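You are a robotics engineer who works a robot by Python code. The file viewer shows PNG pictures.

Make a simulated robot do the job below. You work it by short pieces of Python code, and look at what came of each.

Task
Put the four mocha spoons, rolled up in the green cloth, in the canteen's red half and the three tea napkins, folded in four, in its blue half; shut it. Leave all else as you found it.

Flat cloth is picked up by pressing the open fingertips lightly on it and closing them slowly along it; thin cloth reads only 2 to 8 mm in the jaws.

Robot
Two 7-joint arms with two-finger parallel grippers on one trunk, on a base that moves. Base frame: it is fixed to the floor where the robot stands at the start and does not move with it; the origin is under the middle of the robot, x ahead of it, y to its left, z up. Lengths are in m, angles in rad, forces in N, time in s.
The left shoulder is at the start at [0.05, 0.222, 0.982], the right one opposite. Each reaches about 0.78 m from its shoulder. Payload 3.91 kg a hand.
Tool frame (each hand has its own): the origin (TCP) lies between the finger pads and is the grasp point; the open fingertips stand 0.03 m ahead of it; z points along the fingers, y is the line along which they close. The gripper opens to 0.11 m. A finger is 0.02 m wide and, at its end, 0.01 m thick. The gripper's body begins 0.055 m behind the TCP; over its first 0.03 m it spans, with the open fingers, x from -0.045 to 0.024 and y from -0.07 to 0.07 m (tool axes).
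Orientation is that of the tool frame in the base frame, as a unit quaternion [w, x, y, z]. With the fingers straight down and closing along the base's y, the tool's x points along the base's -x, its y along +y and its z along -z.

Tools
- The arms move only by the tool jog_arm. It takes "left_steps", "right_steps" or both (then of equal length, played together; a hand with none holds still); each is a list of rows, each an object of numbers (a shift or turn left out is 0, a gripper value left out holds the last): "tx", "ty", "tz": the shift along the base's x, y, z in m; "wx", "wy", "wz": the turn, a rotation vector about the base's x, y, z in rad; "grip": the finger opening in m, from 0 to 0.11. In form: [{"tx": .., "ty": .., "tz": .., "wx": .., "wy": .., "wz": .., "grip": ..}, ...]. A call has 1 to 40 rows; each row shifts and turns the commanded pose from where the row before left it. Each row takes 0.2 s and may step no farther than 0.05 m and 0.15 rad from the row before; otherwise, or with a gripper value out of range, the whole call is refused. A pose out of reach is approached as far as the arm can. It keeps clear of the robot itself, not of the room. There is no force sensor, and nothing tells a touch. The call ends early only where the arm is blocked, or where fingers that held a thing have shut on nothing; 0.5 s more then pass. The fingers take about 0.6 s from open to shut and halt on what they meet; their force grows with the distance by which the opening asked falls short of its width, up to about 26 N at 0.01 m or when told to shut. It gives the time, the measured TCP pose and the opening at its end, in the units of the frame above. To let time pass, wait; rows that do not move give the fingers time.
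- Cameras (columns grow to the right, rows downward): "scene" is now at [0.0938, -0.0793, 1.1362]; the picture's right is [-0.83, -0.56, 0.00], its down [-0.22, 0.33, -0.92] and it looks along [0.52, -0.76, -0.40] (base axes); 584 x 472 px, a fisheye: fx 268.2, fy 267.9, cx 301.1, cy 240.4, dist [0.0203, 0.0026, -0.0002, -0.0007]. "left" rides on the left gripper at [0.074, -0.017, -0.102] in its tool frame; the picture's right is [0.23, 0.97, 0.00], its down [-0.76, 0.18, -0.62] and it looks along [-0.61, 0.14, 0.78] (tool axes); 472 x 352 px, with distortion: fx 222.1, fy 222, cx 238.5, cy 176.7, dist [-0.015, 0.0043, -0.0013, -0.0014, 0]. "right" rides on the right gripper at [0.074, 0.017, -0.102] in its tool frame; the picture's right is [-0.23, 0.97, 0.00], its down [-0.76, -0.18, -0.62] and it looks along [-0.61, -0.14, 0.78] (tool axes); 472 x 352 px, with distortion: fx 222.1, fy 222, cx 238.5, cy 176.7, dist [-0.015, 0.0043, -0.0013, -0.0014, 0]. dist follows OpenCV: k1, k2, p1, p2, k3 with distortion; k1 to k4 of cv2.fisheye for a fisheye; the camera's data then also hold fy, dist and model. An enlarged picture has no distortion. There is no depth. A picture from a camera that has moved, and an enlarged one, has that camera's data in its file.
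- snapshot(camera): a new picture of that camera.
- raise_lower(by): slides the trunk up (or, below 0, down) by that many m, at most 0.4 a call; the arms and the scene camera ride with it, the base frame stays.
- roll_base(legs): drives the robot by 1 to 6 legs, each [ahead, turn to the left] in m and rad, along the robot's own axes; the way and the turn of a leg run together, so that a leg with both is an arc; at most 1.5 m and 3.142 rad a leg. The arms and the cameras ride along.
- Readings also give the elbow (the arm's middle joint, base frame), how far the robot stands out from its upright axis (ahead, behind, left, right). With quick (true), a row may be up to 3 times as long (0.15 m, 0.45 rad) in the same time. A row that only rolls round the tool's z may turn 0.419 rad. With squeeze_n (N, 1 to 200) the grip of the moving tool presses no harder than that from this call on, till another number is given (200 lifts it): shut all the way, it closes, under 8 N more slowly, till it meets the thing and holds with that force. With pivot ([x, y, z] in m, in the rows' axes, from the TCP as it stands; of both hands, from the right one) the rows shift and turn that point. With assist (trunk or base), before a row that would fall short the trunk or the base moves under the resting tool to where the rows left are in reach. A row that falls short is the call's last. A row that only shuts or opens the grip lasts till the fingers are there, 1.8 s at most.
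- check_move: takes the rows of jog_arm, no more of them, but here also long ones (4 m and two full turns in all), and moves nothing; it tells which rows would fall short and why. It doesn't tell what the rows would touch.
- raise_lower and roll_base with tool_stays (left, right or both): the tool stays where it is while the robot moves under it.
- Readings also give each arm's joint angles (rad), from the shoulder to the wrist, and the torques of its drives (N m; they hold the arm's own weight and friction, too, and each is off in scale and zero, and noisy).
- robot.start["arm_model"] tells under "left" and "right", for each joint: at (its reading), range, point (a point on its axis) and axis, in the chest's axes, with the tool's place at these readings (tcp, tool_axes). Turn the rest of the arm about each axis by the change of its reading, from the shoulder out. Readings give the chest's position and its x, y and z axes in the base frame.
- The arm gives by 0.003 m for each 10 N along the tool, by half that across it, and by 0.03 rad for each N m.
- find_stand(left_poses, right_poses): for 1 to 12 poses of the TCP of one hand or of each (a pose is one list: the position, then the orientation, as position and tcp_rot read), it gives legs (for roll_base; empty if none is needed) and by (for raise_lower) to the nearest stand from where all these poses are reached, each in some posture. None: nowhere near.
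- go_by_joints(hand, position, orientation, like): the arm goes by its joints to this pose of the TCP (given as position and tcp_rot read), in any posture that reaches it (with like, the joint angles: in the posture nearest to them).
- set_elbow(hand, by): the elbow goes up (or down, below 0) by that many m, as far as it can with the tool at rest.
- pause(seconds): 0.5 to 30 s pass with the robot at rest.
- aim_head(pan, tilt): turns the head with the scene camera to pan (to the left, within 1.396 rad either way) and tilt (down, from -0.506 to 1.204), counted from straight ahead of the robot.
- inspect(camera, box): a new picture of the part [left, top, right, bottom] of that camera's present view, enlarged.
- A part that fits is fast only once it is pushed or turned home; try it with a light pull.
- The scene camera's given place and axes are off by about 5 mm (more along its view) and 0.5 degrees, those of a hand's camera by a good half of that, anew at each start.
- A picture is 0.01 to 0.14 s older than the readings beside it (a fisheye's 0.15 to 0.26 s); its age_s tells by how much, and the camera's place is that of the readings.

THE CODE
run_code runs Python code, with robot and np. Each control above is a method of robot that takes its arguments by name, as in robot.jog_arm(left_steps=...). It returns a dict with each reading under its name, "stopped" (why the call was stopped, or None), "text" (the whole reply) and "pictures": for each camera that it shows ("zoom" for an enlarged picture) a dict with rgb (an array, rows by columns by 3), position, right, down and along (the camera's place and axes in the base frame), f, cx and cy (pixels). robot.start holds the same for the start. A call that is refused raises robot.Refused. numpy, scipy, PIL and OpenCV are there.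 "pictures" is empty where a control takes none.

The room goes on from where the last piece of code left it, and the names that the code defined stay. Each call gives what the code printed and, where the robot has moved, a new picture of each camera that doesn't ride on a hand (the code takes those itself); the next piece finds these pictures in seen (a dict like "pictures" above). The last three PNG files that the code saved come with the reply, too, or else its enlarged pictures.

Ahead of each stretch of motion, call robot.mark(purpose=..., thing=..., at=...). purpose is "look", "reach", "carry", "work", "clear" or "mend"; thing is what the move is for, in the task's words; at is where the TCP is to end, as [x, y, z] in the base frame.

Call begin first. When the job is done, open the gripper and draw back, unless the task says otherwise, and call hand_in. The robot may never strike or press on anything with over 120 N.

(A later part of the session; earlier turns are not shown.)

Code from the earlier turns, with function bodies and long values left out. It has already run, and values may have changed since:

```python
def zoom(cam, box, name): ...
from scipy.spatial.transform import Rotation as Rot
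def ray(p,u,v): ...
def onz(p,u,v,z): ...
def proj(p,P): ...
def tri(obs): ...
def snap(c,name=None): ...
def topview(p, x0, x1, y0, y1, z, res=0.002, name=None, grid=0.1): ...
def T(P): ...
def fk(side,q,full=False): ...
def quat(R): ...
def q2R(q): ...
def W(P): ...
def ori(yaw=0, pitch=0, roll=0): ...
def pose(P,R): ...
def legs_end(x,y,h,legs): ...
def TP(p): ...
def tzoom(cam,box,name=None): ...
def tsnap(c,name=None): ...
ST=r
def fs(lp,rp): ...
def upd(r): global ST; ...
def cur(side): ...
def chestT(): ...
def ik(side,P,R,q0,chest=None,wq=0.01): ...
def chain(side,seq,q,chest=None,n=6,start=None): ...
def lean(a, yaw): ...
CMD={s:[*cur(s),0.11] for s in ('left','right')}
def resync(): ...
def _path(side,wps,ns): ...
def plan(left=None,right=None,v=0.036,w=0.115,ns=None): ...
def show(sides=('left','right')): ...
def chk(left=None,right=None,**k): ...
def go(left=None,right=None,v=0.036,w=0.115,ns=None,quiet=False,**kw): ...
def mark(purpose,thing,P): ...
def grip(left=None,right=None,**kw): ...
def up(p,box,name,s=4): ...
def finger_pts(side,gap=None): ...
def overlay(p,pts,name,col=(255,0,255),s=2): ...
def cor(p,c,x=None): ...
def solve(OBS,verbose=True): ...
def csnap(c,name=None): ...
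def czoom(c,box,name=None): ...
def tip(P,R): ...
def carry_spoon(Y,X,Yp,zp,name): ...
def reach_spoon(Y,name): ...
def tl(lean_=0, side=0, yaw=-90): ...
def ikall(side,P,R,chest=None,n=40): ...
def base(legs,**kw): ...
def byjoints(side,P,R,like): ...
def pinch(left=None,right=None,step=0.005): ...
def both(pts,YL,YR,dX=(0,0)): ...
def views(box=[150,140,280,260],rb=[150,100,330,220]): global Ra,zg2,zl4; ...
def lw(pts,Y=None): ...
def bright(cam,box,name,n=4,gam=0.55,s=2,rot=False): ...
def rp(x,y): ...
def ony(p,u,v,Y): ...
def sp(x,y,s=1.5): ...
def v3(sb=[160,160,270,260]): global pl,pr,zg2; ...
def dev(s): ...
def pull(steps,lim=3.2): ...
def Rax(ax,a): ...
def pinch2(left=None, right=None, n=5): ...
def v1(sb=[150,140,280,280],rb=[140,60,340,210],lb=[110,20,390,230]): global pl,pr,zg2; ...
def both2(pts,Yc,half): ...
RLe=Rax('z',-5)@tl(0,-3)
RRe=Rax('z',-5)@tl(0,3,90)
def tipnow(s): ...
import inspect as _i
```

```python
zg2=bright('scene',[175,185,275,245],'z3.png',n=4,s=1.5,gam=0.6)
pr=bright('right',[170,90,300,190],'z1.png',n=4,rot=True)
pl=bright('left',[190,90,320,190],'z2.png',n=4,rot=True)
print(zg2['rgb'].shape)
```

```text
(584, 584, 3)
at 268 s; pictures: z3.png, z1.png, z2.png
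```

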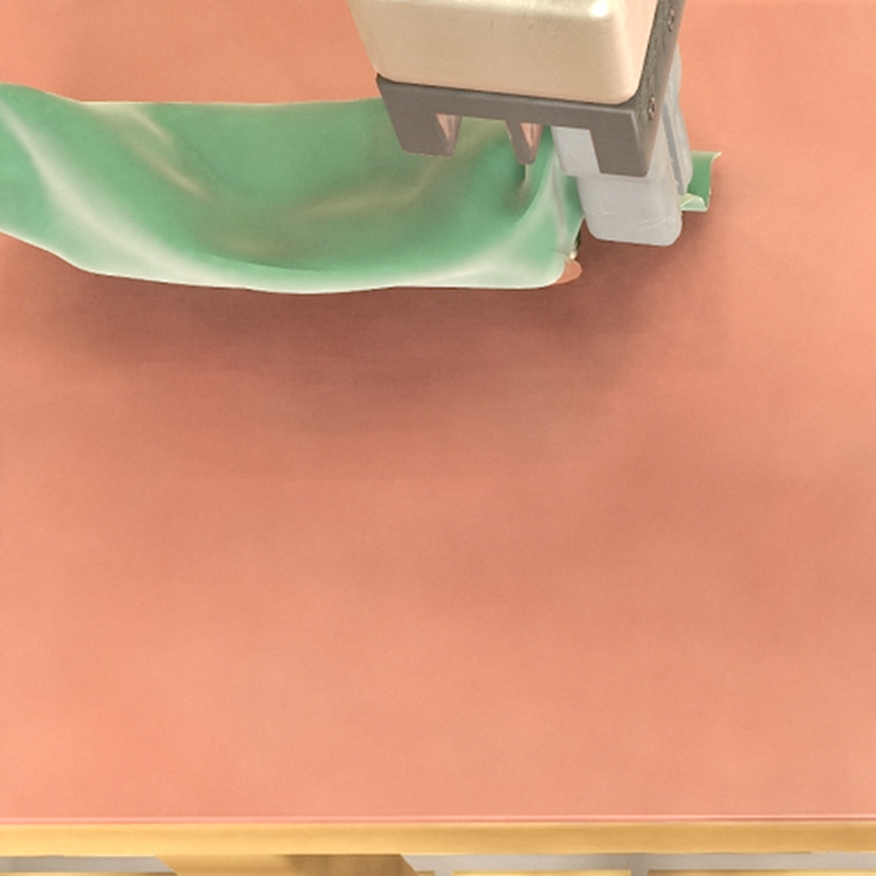

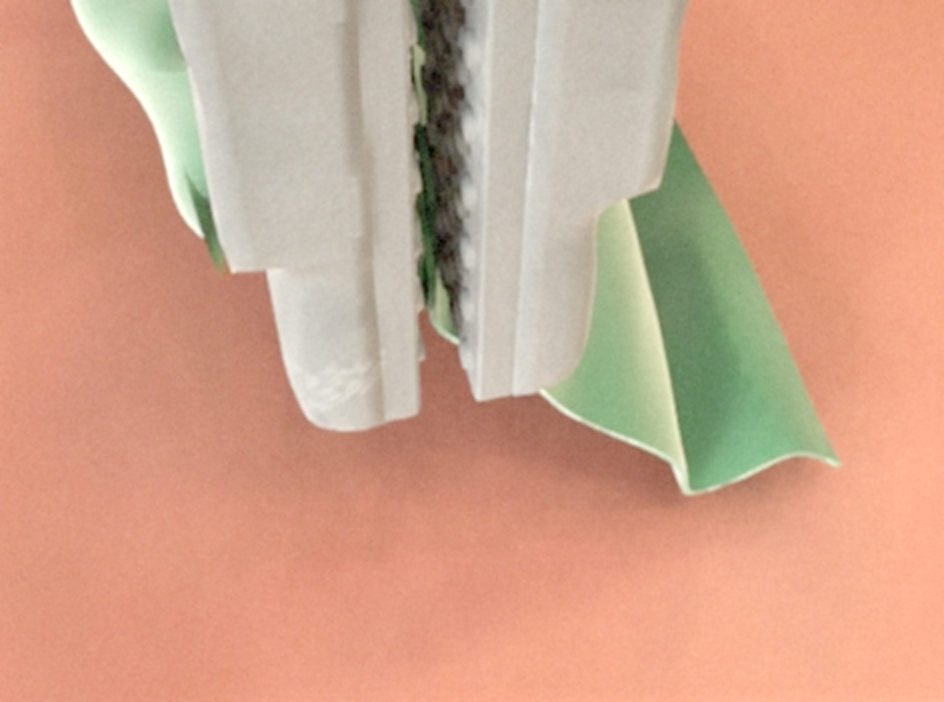

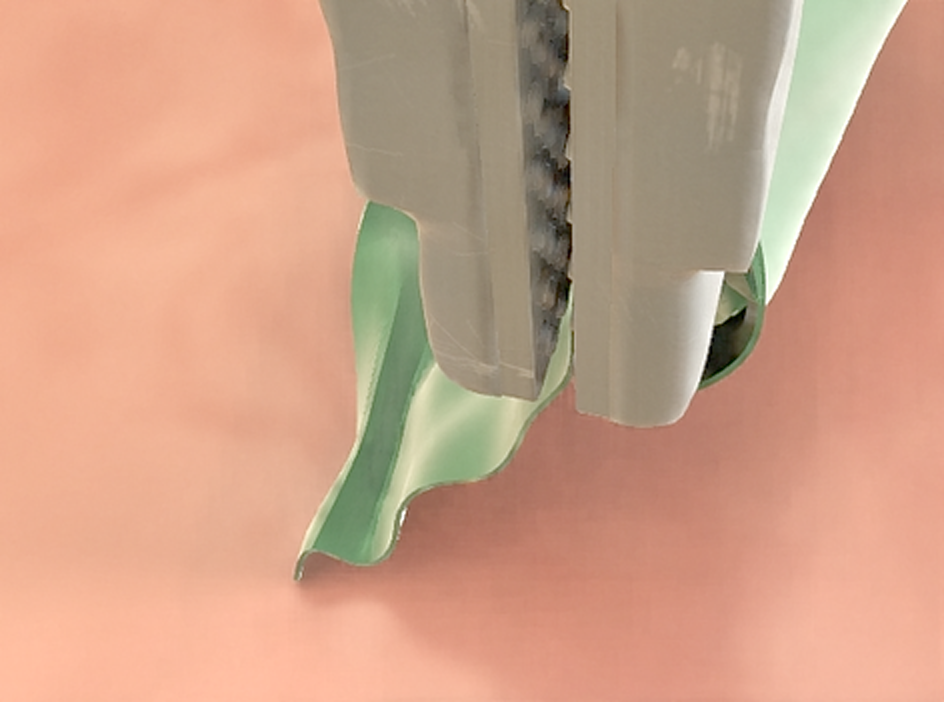

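```python
zs=bright('scene',[130,150,330,310],'z3.png',n=1,s=1.5,gam=0.7)
print('cam',zs['position'])
def onplane(p,u,v,P0,n):
    a=onz(p,u,v,0.0); o=np.array(p['position']); d=a-o
    return o+d*((np.array(P0)-o)@n)/(d@n)
n=np.array([np.cos(np.radians(-4.8)),np.sin(np.radians(-4.8)),0])
for off in (0,-0.01,-0.02):
    print(off,[np.round(onplane(zs,*sp(x,y),[0.131+off,0.876,0.81],n),3) for x,y in [(243,283),(300,305),(400,315),(520,310),(228,208),(330,226),(430,224)]])
print('leftover corner L',[onz(pl,*rp(298,578),z) for z in (0.761,0.77,0.78)])
print('leftover corner R',[onz(pr,*rp(838,463),z) for z in (0.761,0.77,0.78)])
print('R corner tri',tri([(pr,*rp(838,463)),(zg2,*sp(720,153))]), tri([(pr,*rp(690,492)),(zg2,*sp(708,210))]))
print('bowl',tri([(pr,*rp(225,270)),(zg2,*sp(580,270))]))
```

```text
cam [-0.1748  0.6905  1.2166]
0 [array([0.139, 0.969, 0.78 ]), array([0.137, 0.946, 0.762]), array([0.132, 0.891, 0.76 ]), array([0.126, 0.822, 0.773]), array([0.137, 0.946, 0.842]), array([0.133, 0.9  , 0.833]), array([0.129, 0.85 , 0.84 ])]
-0.01 [array([0.128, 0.959, 0.795]), array([0.126, 0.937, 0.778]), array([0.122, 0.884, 0.775]), array([0.116, 0.818, 0.788]), array([0.126, 0.937, 0.855]), array([0.122, 0.893, 0.847]), array([0.118, 0.844, 0.853])]
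-0.02 [array([0.117, 0.95 , 0.81 ]), array([0.115, 0.928, 0.794]), array([0.111, 0.877, 0.791]), array([0.106, 0.813, 0.803]), array([0.115, 0.928, 0.868]), array([0.112, 0.886, 0.86 ]), array([0.108, 0.839, 0.866])]
leftover corner L [array([0.1713, 0.9639, 0.761 ]), array([0.1692, 0.9677, 0.77  ]), array([0.1667, 0.9718, 0.78  ])]
leftover corner R [array([0.1738, 0.7912, 0.761 ]), array([0.1701, 0.7874, 0.77  ]), array([0.1659, 0.7832, 0.78  ])]
R corner tri (array([0.171 , 0.7882, 0.7672]), [0.0004, 0.0004]) (array([0.1526, 0.79  , 0.7677]), [0.0006, 0.0006])
bowl (array([0.1066, 0.8095, 0.8078]), [0.0006, 0.0006])
at 268 s; pictures: z3.png
```

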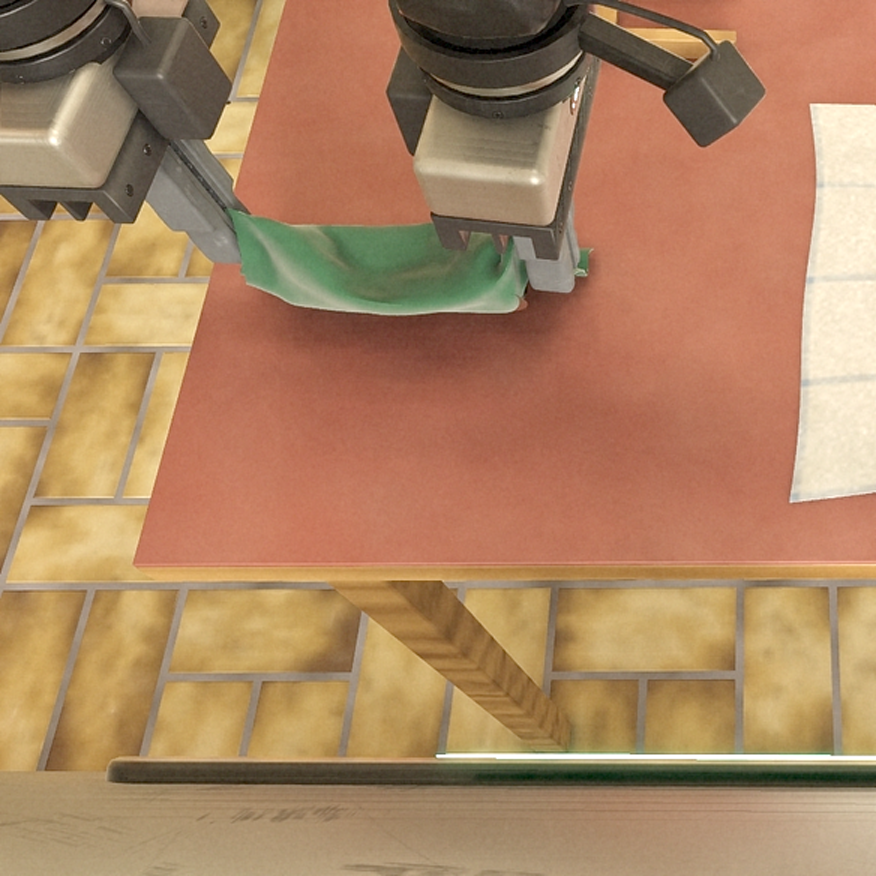

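```python
C0=np.array([0.13115,0.8764,0.81])
TL0=CMD['left'][0]+CMD['left'][1]@[0,0,0.03]; TR0=CMD['right'][0]+CMD['right'][1]@[0,0,0.03]
C0=(TL0+TR0)/2; RL0=CMD['left'][1].copy(); RR0=CMD['right'][1].copy()
def rigid(pts):
    # pts: (centre, yawfix(0..1), lean, tilt[, heading])
    wl=[];wr=[]
    for c,yf,ln,ti,*h in pts:
        G=(Rot.from_euler('z',h[0] if h else 0,degrees=True)*Rot.from_euler('x',ti,degrees=True)*Rot.from_euler('y',-ln,degrees=True)*Rot.from_euler('z',4.9*yf,degrees=True)).as_matrix()
        c=np.array(c,float)
        wl.append((tip(c+G@(TL0-C0),G@RL0),G@RL0,None)); wr.append((tip(c+G@(TR0-C0),G@RR0),G@RR0,None))
    return dict(left=wl,right=wr)
a=rigid([([0.15,0.84,0.84],0.4,4,-2),([0.225,0.63,0.905],1,15,-2)])
print(a['left'][-1][0],a['right'][-1][0])
r=chk(**a)
mark('carry','the four mocha spoons rolled up in the green cloth',[0.42,0.363,0.82])
a=rigid([([0.165,0.80,0.845],0.5,6,-2)])
go(**a,ns=[8])
v1(sb=[170,130,370,290],rb=[120,50,360,230],lb=[120,50,360,230])
```

```text
[0.2171 0.7134 0.931 ] [0.2174 0.5486 0.9368]
9 rows: every row is in reach
  !! ["left joints allow a turn about the tool's z of: [2.269, -3.665]", "right joints allow a turn about the tool's z of: [3.491, -2.793]"]
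t 269.6 rows 8
  left P [0.1657 0.883  0.8731] dP [ 0.5 -0.3  0.8] dR 0.007 gap 0.0021 q [ 1.53  0.9  -1.72  1.89  1.45 -1.27 -0.61] tau [16.11, -0.08, 4.36, 0.28, -0.05, 0.15, 0.11]
  right P [0.1583 0.7184 0.8773] dP [-0.2 -0.3  0. ] dR 0.003 gap 0.0038 q [ 1.46  0.15 -1.61  1.55  1.36 -1.48 -0.13] tau [12.65, -1.22, 6.39, 0.6, -0.08, 0.05, 0.0]
at 270 s; pictures: scene, z1.png, z2.png, z3.png
```

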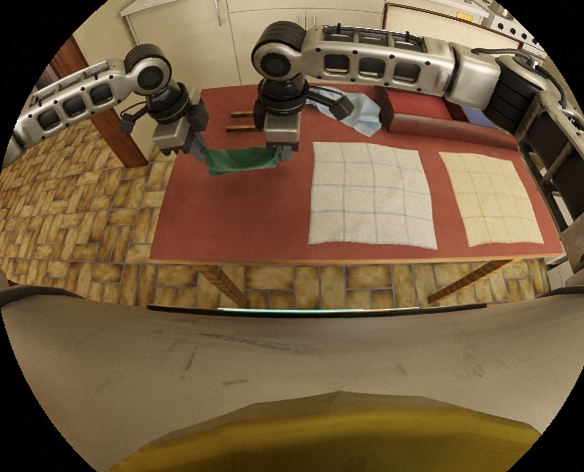

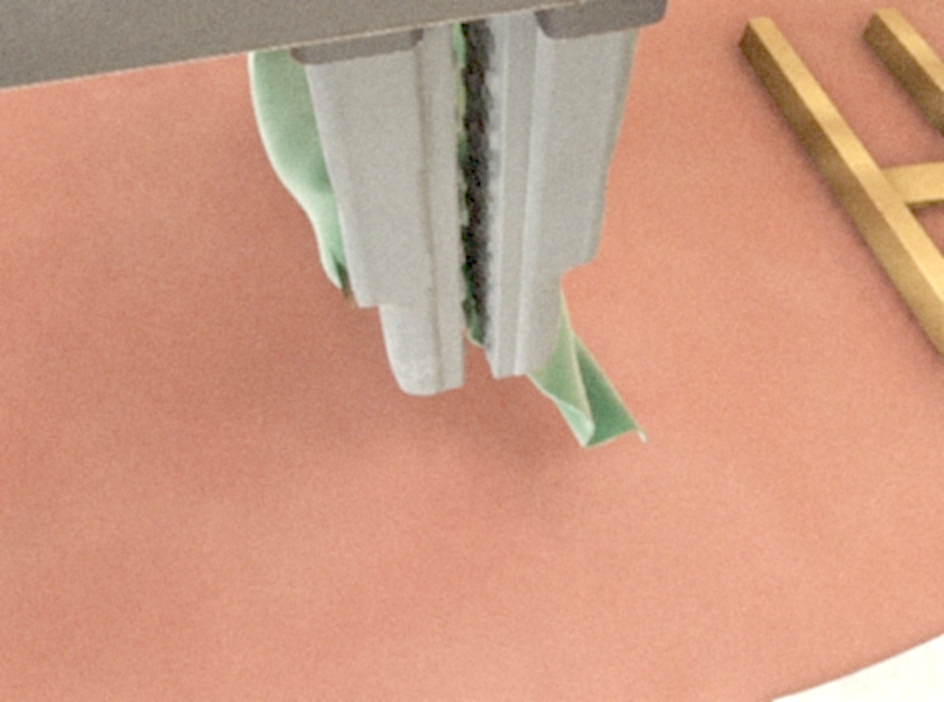

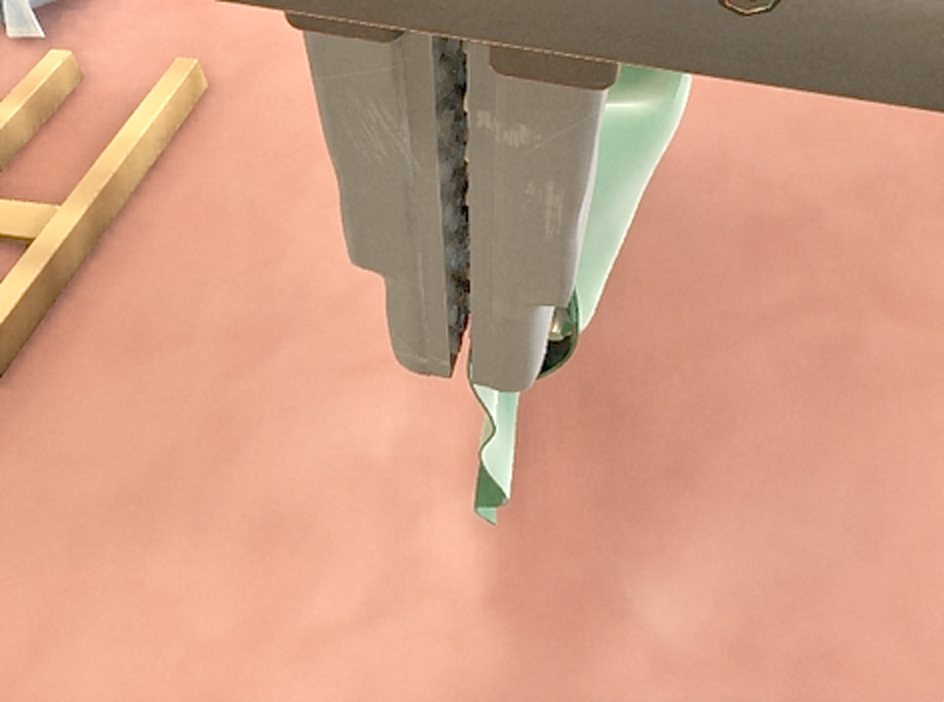

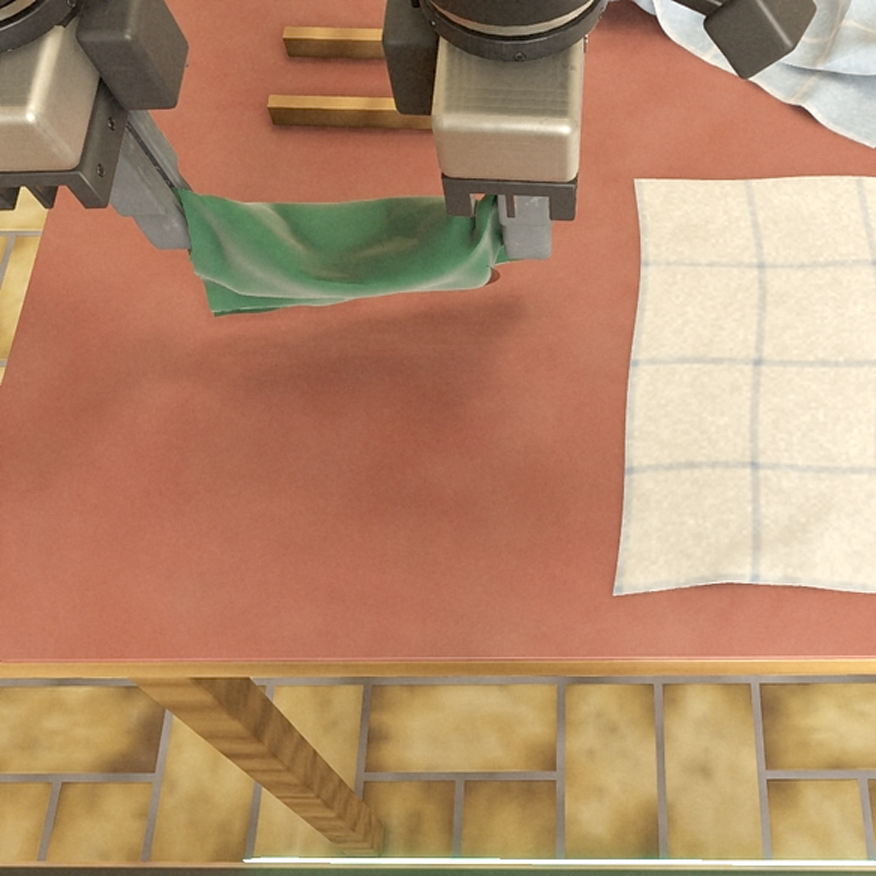

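```python
a=rigid([([0.225,0.63,0.905],1,15,-1)])
go(**a,ns=[13])
v1(sb=[220,80,400,230],rb=[150,70,330,205],lb=[150,70,330,205])
print(ST['robot x, y, heading'], {k:ST[k] for k in ST if 'stands' in k})
```

```text
!! ["left joints allow a turn about the tool's z of: [2.618, -3.316]", "right joints allow a turn about the tool's z of: [3.491, -2.443]"]
t 272.7 rows 13
  left P [0.2176 0.7125 0.9335] dP [ 0.5 -0.4  1. ] dR 0.004 gap 0.0021 q [ 1.64  0.36 -1.67  1.62  1.4  -1.34 -0.28] tau [20.27, -0.11, 4.6, -0.97, -0.17, 0.08, -0.05]
  right P [0.2171 0.5477 0.9352] dP [-0.2 -0.4 -0.2] dR 0.005 gap 0.0035 q [ 1.58  0.66 -1.6   1.77  1.35 -1.41 -0.45] tau [11.73, -0.75, 6.7, 0.12, -0.29, 0.16, 0.02]
[1.2648, 0.0096, -1.984] {'stands out': [0.53, 0.29, 0.37, 0.45]}
at 274 s; pictures: scene, z1.png, z2.png, z3.png
```

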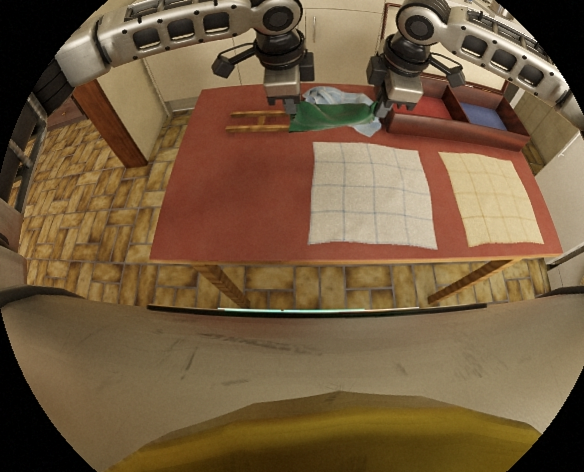

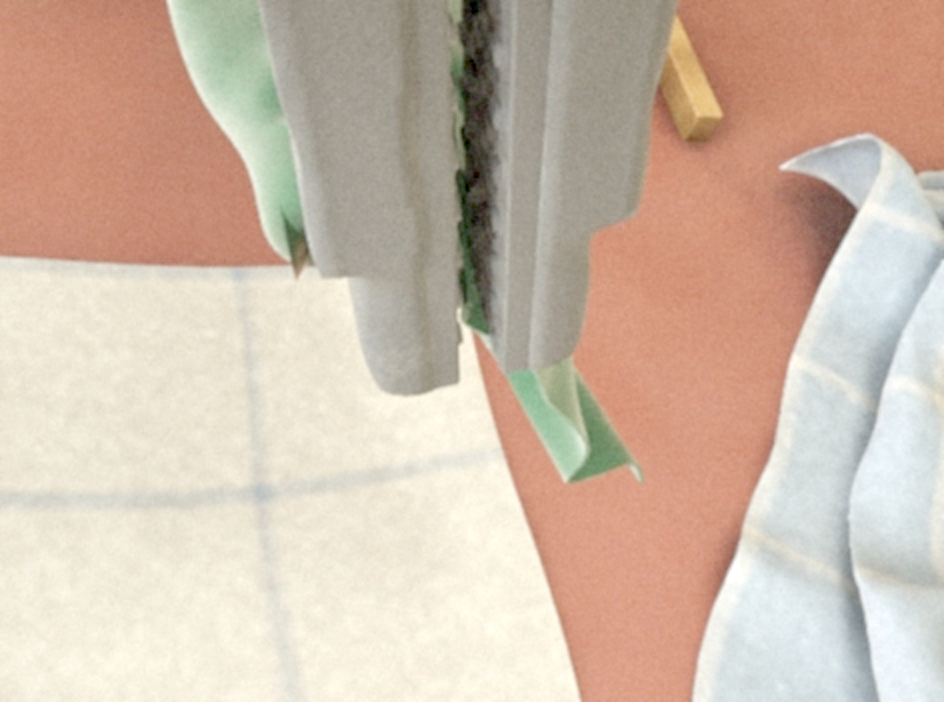

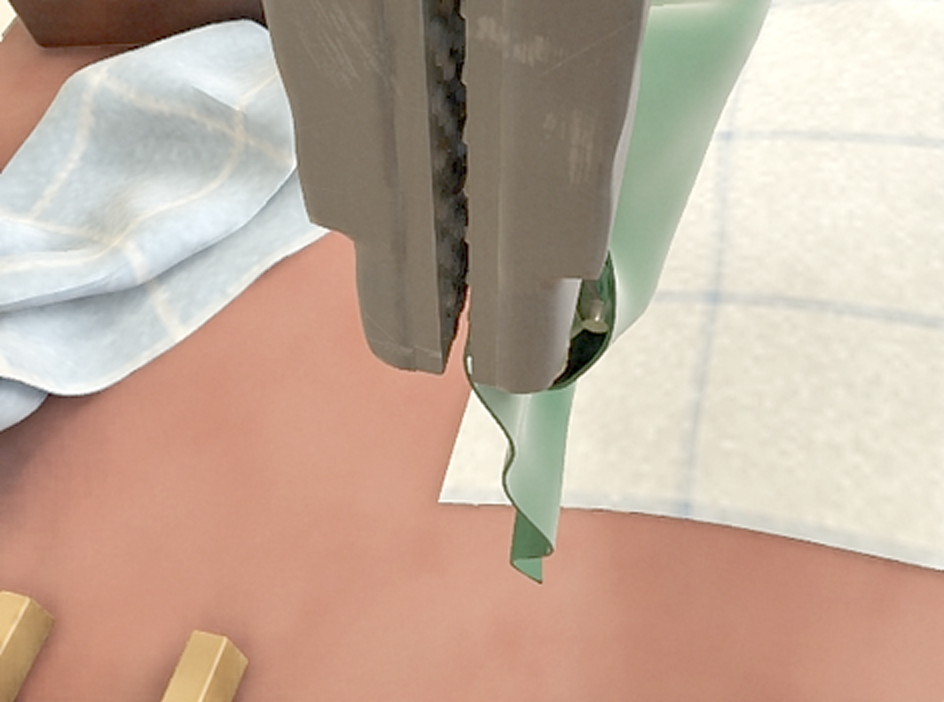

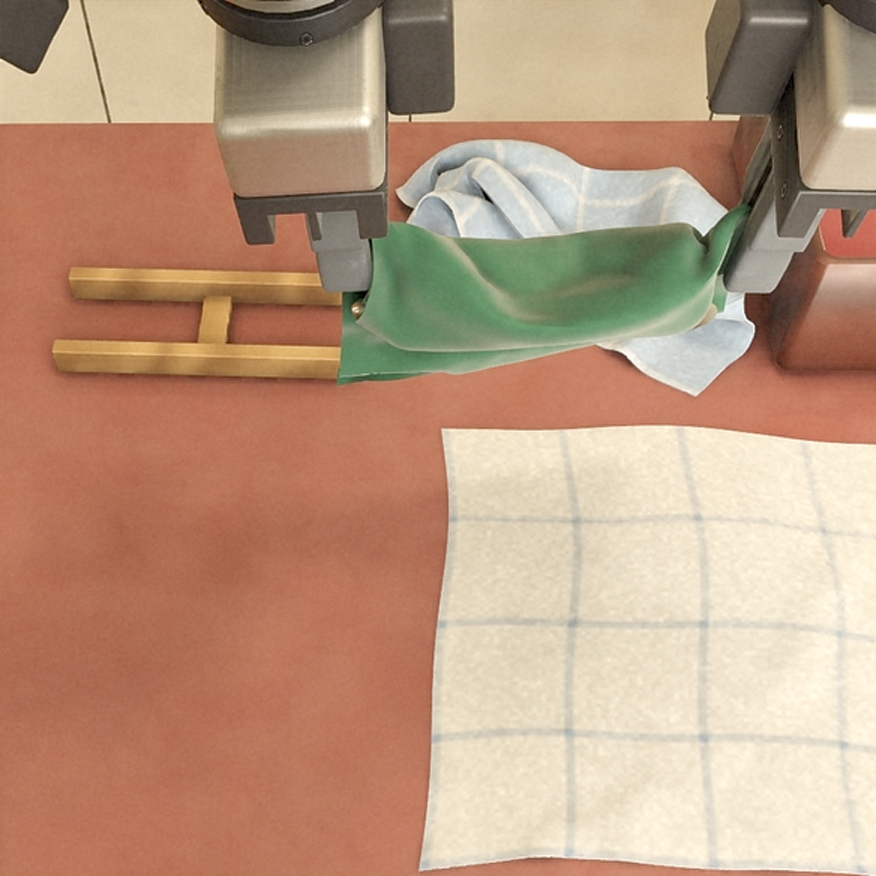

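```python
d0=tipnow('left')-tipnow('right')
r=base([[-0.07,0],[0,np.radians(-17)]],tool_stays='both')
print(r['t'],tipnow('left'),tipnow('right'),tipnow('left')-tipnow('right')-d0)
show()
pr=bright('right',[150,70,330,205],'z1.png',n=1,rot=True)
pl=bright('left',[150,70,330,205],'z2.png',n=1,rot=True)
```

```text
base [-0.3502  0.686 ] -16.856015274209966 None None chest [-0.3457  0.6854  1.1225]
283.2 [0.2243 0.7137 0.9044] [0.2257 0.5521 0.9067] [-0.001   0.      0.0006]
  left P [0.2165 0.7157 0.9333] dP [0. 0. 0.] dR 0.000 gap 0.0021 q [ 1.64  0.72 -1.69  1.64  1.4  -1.34 -0.33] tau [18.43, -0.11, 4.33, -0.65, -0.21, 0.22, 0.06]
  right P [0.218  0.5509 0.9357] dP [0. 0. 0.] dR 0.000 gap 0.0035 q [ 1.55  0.02 -1.54  0.96  1.41 -1.35 -0.92] tau [14.39, -0.66, 5.56, 0.41, -0.19, 0.36, -0.03]
at 284 s; pictures: scene, z1.png, z2.png
```

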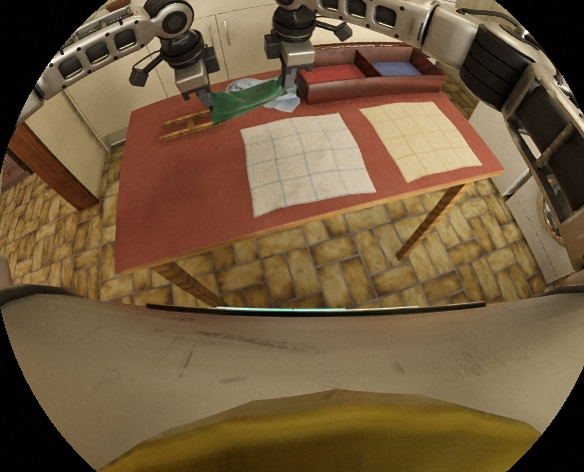

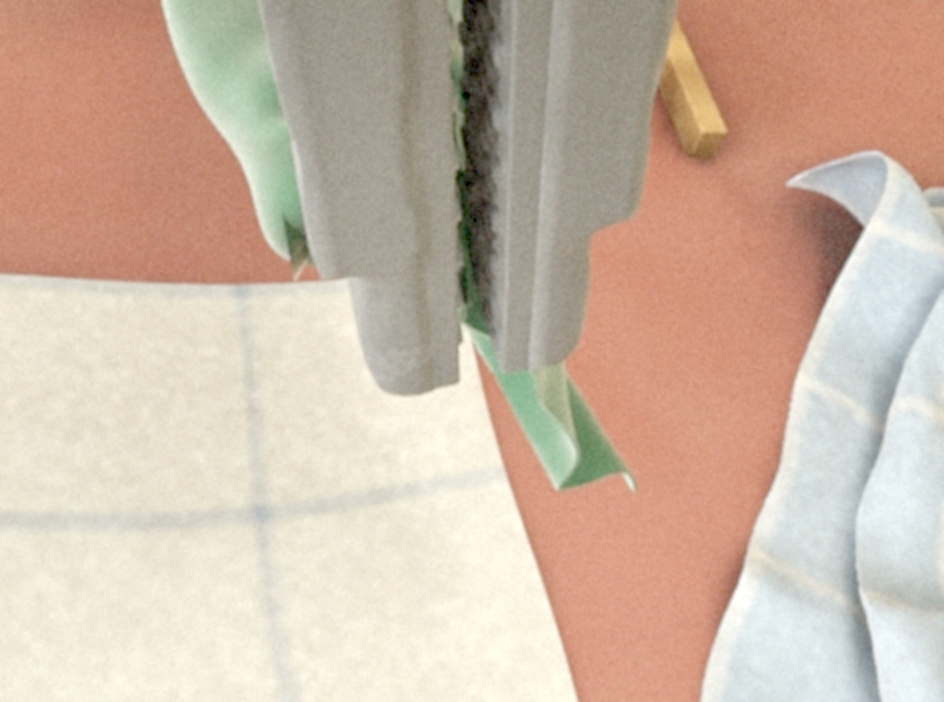

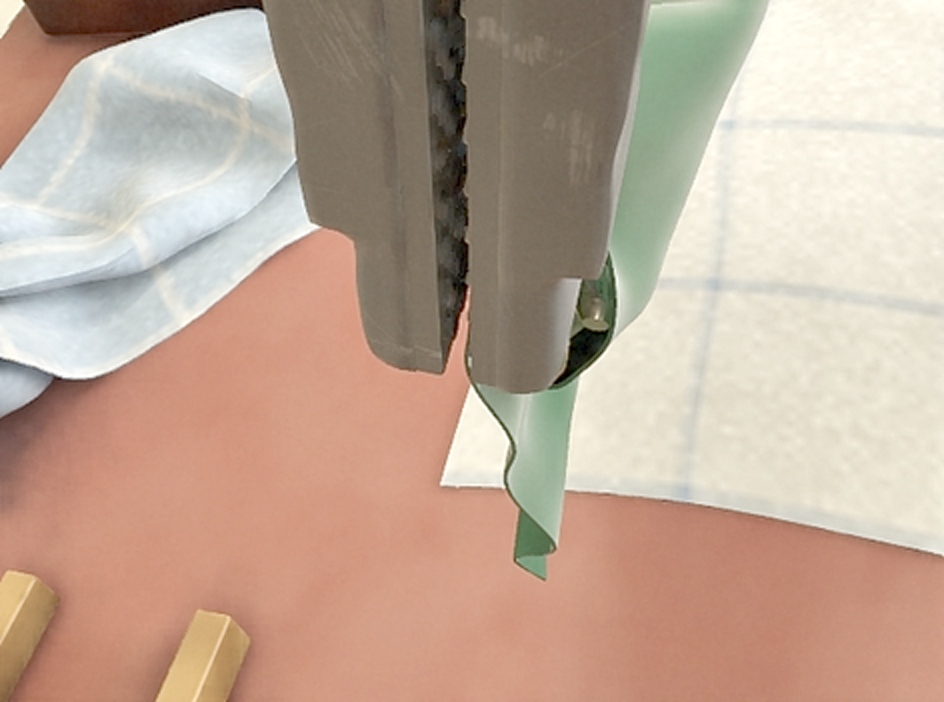

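```python
r=base([[0,np.radians(-38)],[0.175,0],[0.02,np.radians(23)]])
print(r['t'],tipnow('left'),tipnow('right'))
show()
pr=bright('right',[120,50,360,230],'z1.png',n=1,rot=True)
pl=bright('left',[120,50,360,230],'z2.png',n=1,rot=True)
```

```text
base [-0.2281  0.5327] -31.6383263885852 None None chest [-0.2314  0.532   1.1225]
299.4 [0.3271 0.4136 0.904 ] [0.287  0.257  0.9071]
  left P [0.3201 0.4174 0.9329] dP [0. 0. 0.] dR 0.000 gap 0.0021 q [ 1.64  0.72 -1.69  1.63  1.39 -1.34 -0.34] tau [19.5, 0.23, 4.39, -0.11, -0.21, 0.26, 0.01]
  right P [0.2792 0.2578 0.9361] dP [0. 0. 0.] dR 0.000 gap 0.0035 q [ 1.55  0.02 -1.54  0.96  1.41 -1.35 -0.92] tau [14.9, -0.7, 5.35, 0.24, -0.17, 0.24, -0.02]
at 300 s; pictures: scene, z1.png, z2.png
```

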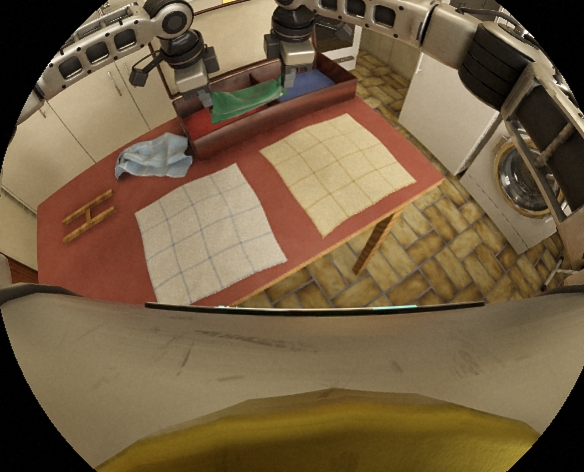

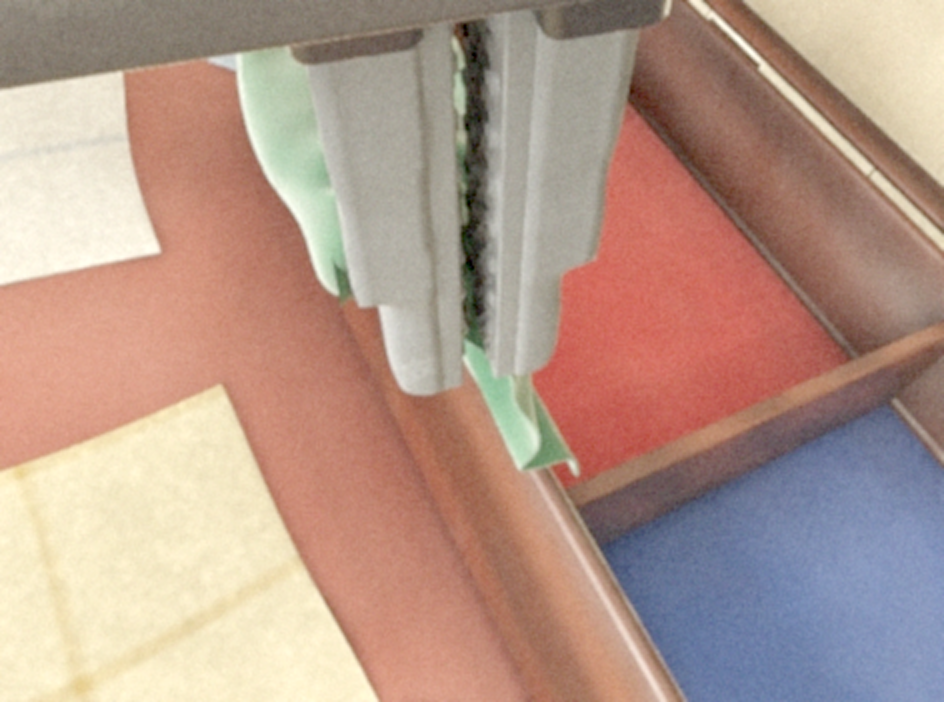

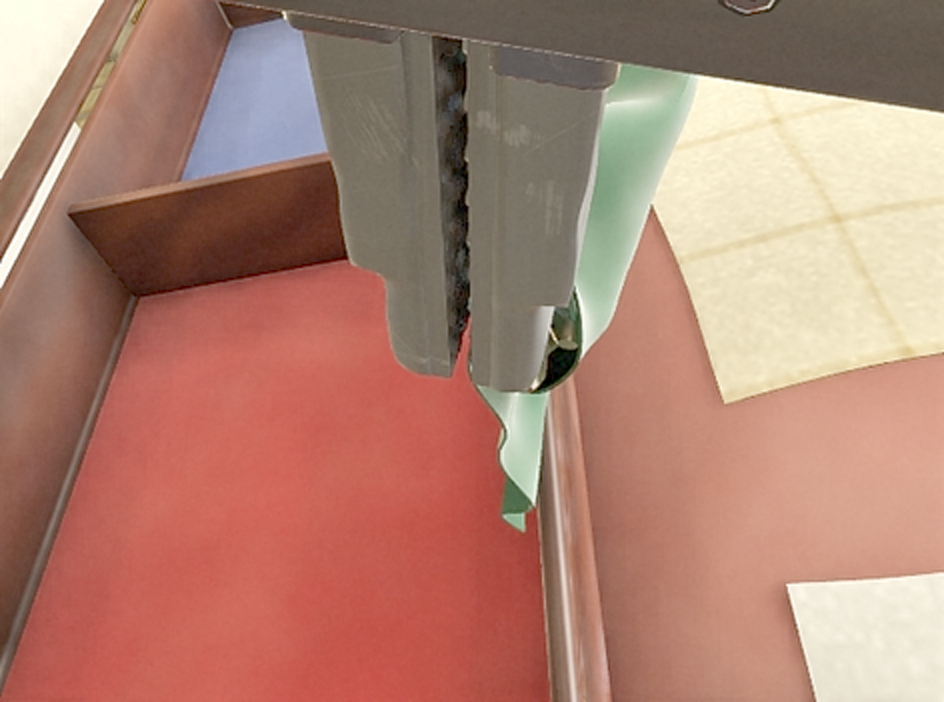

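```python
r=base([[0.035,np.radians(22)]],tool_stays='both')
print(r['t'],tipnow('left'),tipnow('right'))
show()
pr=bright('right',[0,0,472,352],'z1.png',n=1,rot=True)
pl=bright('left',[0,0,472,352],'z2.png',n=1,rot=True)
zg2=bright('scene',[270,20,470,200],'z3.png',n=1,s=1.5,gam=0.7)
```

```text
base [-0.1981  0.5206] -10.209704850692404 None None chest [-0.1996  0.5194  1.1225]
304.0 [0.3257 0.4097 0.9037] [0.2845 0.2544 0.9068]
  left P [0.3188 0.4136 0.9326] dP [0. 0. 0.] dR 0.000 gap 0.0021 q [ 1.6   0.18 -1.64  1.34  1.41 -1.34 -0.48] tau [20.52, -0.07, 3.97, -0.73, -0.27, 0.05, 0.01]
  right P [0.2767 0.2554 0.9358] dP [0. 0. 0.] dR 0.000 gap 0.0035 q [ 1.55  0.73 -1.56  1.7   1.35 -1.42 -0.5 ] tau [12.18, 0.07, 6.69, 0.46, -0.3, 0.16, -0.01]
at 305 s; pictures: scene, z1.png, z2.png, z3.png
```

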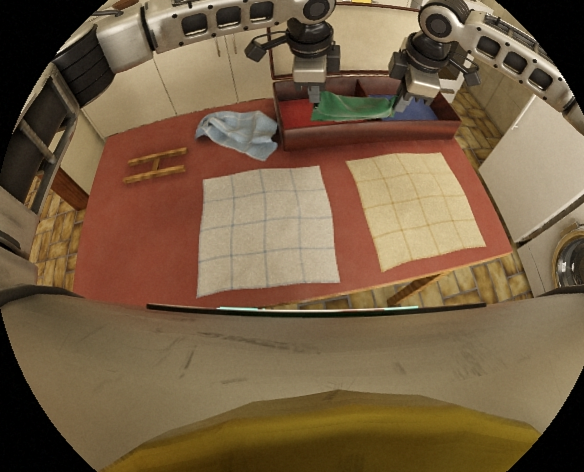

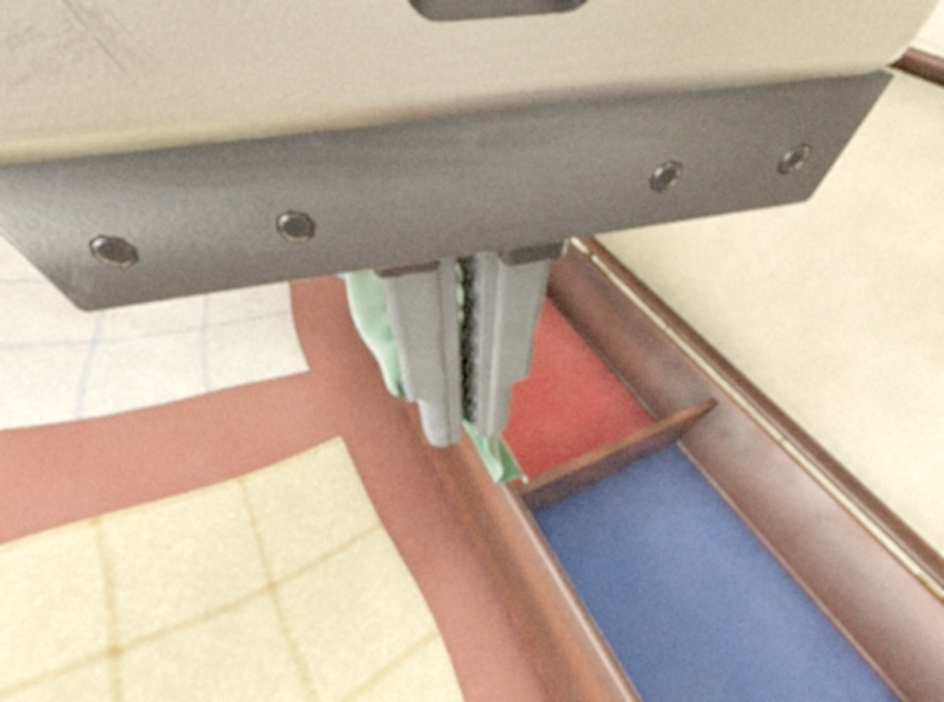

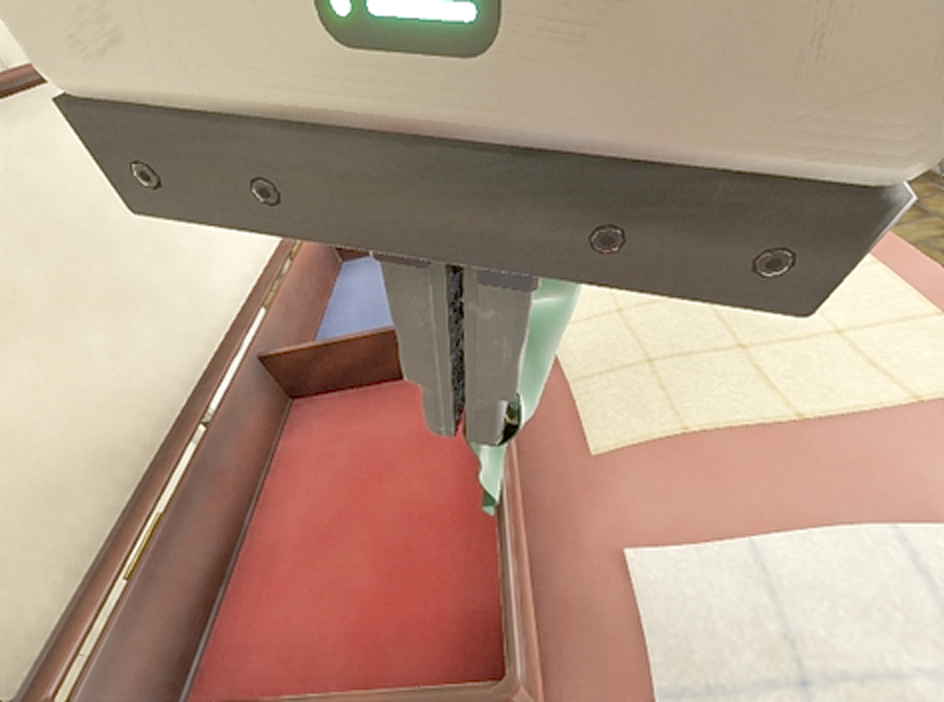

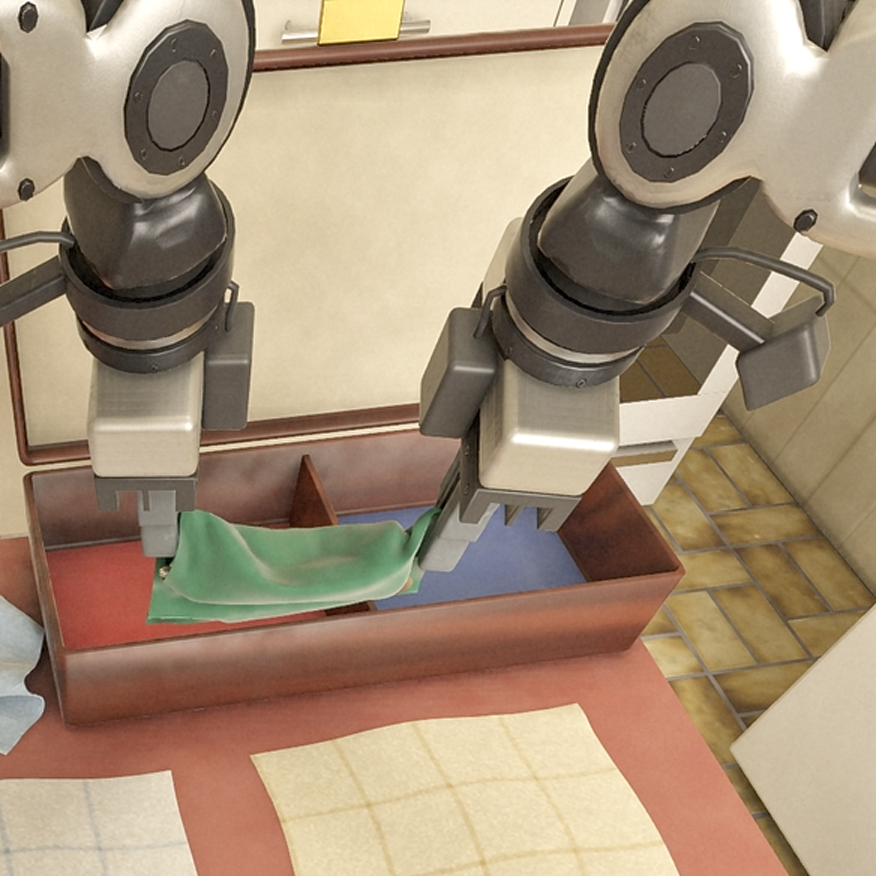

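```python
print('divider top far',tri([(pr,*rp(713,401)),(pl,*rp(260,355)),(zg2,*sp(306,456))]))
print('divider foot far, red side',tri([(pl,*rp(291,399)),(pr,*rp(655,418))]))
print('yellow corner',tri([(pr,*rp(341,436)),(pl,*rp(592,455)),(zg2,*sp(251,756))]))
print('white corner',tri([(pr,*rp(309,372)),(pl,*rp(624,548)),(zg2,*sp(170,771))]))
print('near-left rim',tri([(pl,*rp(513,690)),(zg2,*sp(64,652))]), onz(zg2,*sp(64,652),0.83))
print('near-left foot',onz(zg2,*sp(66,727),0.76),'near-right foot',onz(zg2,*sp(627,651),0.76),'near-right rim',onz(zg2,*sp(682,571),0.83),'far-left rim',onz(zg2,*sp(27,476),0.83))
print('leftover L corner',tri([(pl,*rp(495,516)),(zg2,*sp(146,624))]))
print('finial',tri([(pl,*rp(512,418)),(zg2,*sp(164,574))]))
print('bowl',tri([(pr,*rp(404,398)),(zg2,*sp(410,588))]))
print('leftover R',tri([(pr,*rp(498,483)),(zg2,*sp(418,591))]))
```

```text
divider top far (array([0.517 , 0.2497, 0.8209]), [0.0011, 0.0013, 0.0007])
divider foot far, red side (array([0.5048, 0.2668, 0.7816]), [0.0002, 0.0002])
yellow corner (array([0.2766, 0.3448, 0.7606]), [0.0005, 0.0001, 0.0005])
white corner (array([0.2723, 0.4056, 0.7606]), [0.0004, 0.0009, 0.0011])
near-left rim (array([0.329 , 0.4733, 0.8285]), [0.0003, 0.0003]) [0.3274 0.4731 0.83  ]
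near-left foot [0.3274 0.4762 0.76  ] near-right foot [0.3293 0.0238 0.76  ] near-right rim [0.3305 0.0256 0.83  ] far-left rim [0.5166 0.4756 0.83  ]
leftover L corner (array([0.3293, 0.4167, 0.8427]), [0.0, 0.0])
finial (array([0.3115, 0.409 , 0.8944]), [0.0022, 0.0022])
bowl (array([0.2707, 0.2725, 0.8976]), [0.0012, 0.0012])
leftover R (array([0.3066, 0.2425, 0.8624]), [0.0005, 0.0005])
at 305 s; pictures: none, as the robot has not moved
```

```python
print('floor',ony(pl,*rp(291,399),0.254),ony(pl,*rp(350,388),0.254))
pts=[([0.285,0.355,0.885],1,12,-1),([0.31,0.3615,0.866],1,11,-1),([0.362,0.3615,0.862],1,12,-1),([0.374,0.3615,0.828],1,13,-1),([0.40,0.3615,0.80],1,16,0),([0.42,0.3615,0.785],1,18,0)]
r=chk(**rigid(pts))
if 'every row' in r['text']:
    mark('carry','the four mocha spoons rolled up in the green cloth',[0.41,0.3615,0.815])
    go(**rigid(pts[:4]),ns=[5,3,4,4])
    v1(sb=[270,60,430,180],rb=[120,50,360,230],lb=[120,50,360,230])
```

```text
floor [0.5162 0.254  0.7688] [0.4604 0.254  0.7694]
10 rows: every row is in reach
  !! ["left joints allow a turn about the tool's z of: [2.618, -3.491]", "right joints allow a turn about the tool's z of: [4.014, -1.92]"]
t 308.5 rows 16
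  left P [0.3671 0.4446 0.8556] dP [ 0.   0.2 -0.1] dR 0.004 gap 0.0021 q [ 1.47  0.16 -1.69  1.1   1.37 -1.25 -0.42] tau [21.96, -0.67, 3.82, -0.73, -0.26, 0.22, 0.06]
  right P [0.3673 0.2793 0.8586] dP [-0.1 -0.4 -0.1] dR 0.003 gap 0.0035 q [ 1.43  0.41 -1.58  1.1   1.4  -1.24 -1.03] tau [15.24, 0.24, 5.88, 1.01, -0.16, 0.22, 0.0]
at 309 s; pictures: scene, z1.png, z2.png, z3.png
```

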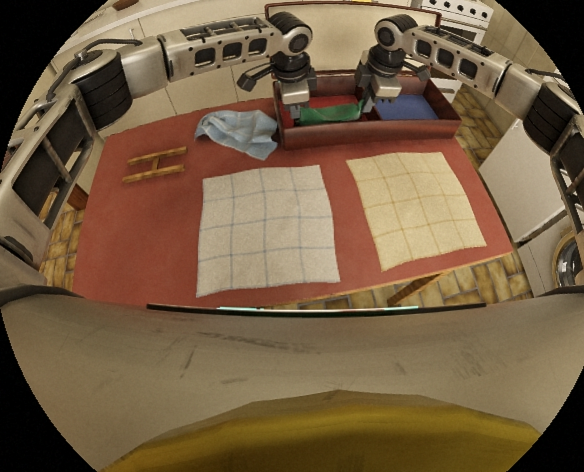

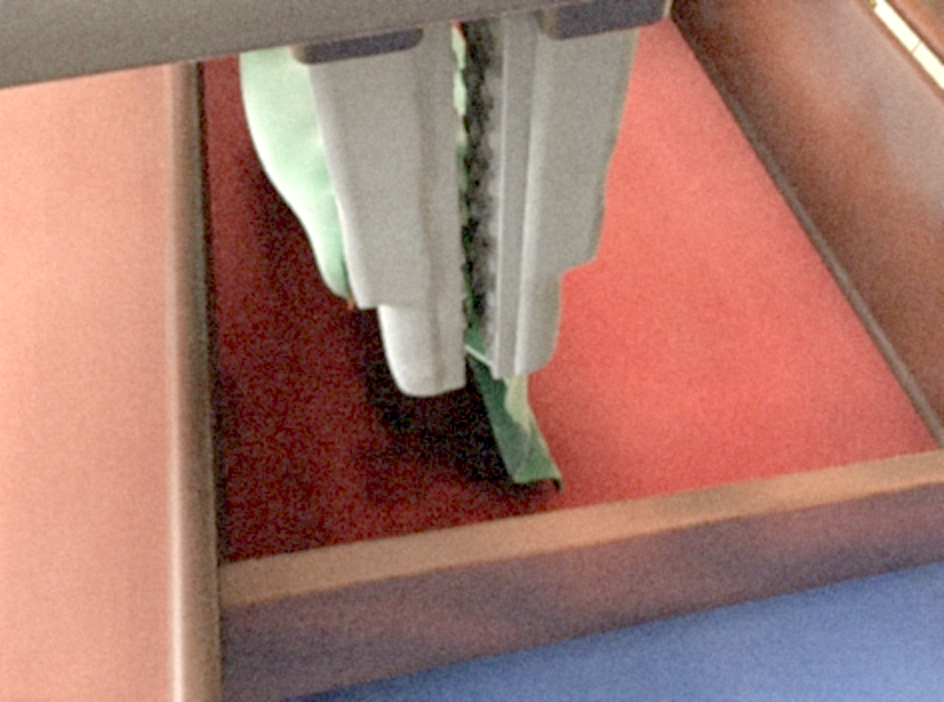

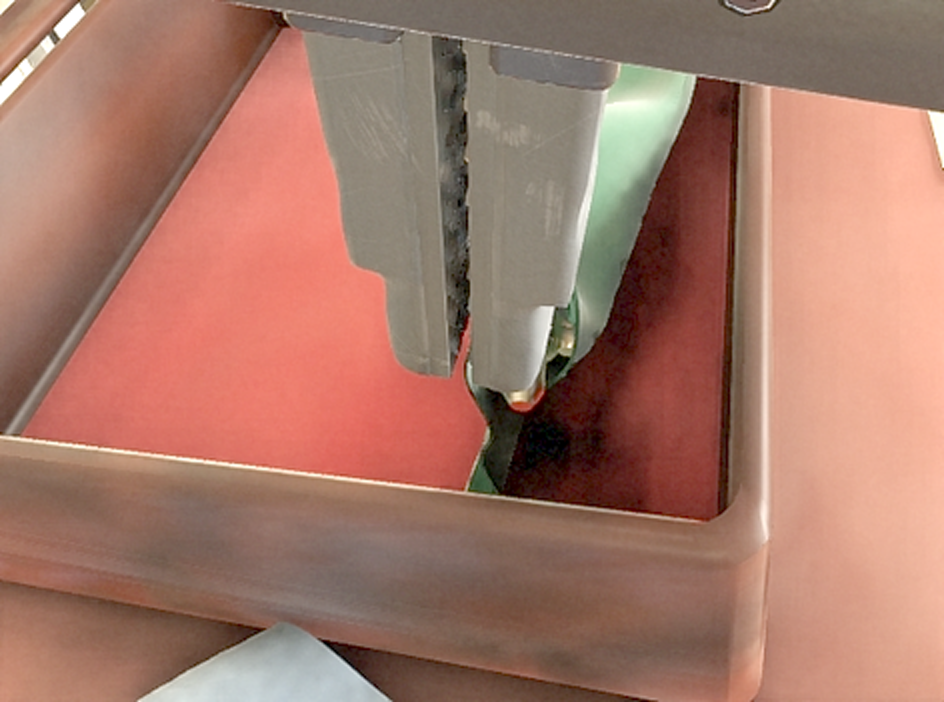

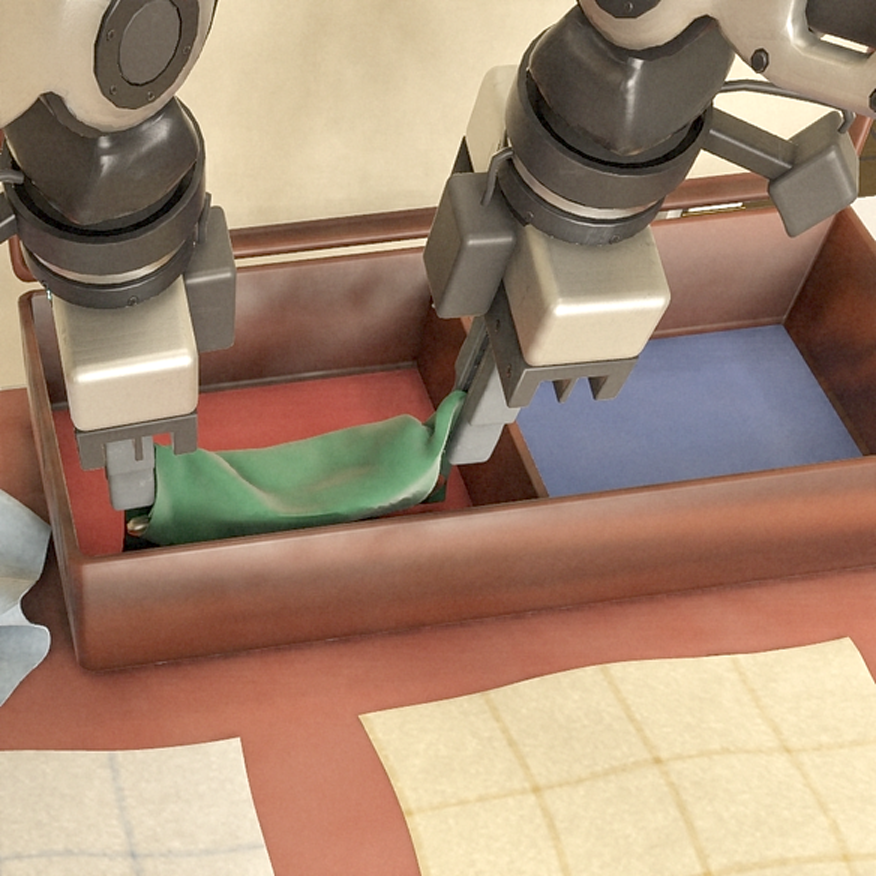

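```python
pts=[([0.386,0.3615,0.812],1,14,2),([0.415,0.3615,0.798],1,16,2),([0.436,0.3615,0.787],1,17,0.5)]
r=chk(**rigid(pts))
if 'every row' in r['text']:
    go(**rigid(pts),ns=[2,3,3])
    v1(sb=[270,60,430,180],rb=[120,50,360,230],lb=[120,50,360,230])
```

```text
3 rows: every row is in reach
  !! ["left joints allow a turn about the tool's z of: [2.269, -3.665]", "right joints allow a turn about the tool's z of: [4.363, -1.571]"]
t 311.2 rows 8
  left P [0.4271 0.4436 0.8164] dP [ 0.  -0.1  0.1] dR 0.001 gap 0.0021 q [ 1.38 -0.04 -1.68  0.61  1.34 -1.13 -0.68] tau [22.59, -1.09, 2.66, -0.74, -0.14, 0.23, 0.02]
  right P [0.4274 0.279  0.8147] dP [-0.   0.1 -0.3] dR 0.004 gap 0.0035 q [ 1.34  0.14 -1.52  0.54  1.42 -1.09 -1.34] tau [15.97, -0.02, 3.44, 1.34, -0.13, 0.43, 0.02]
at 311 s; pictures: scene, z1.png, z2.png, z3.png
```

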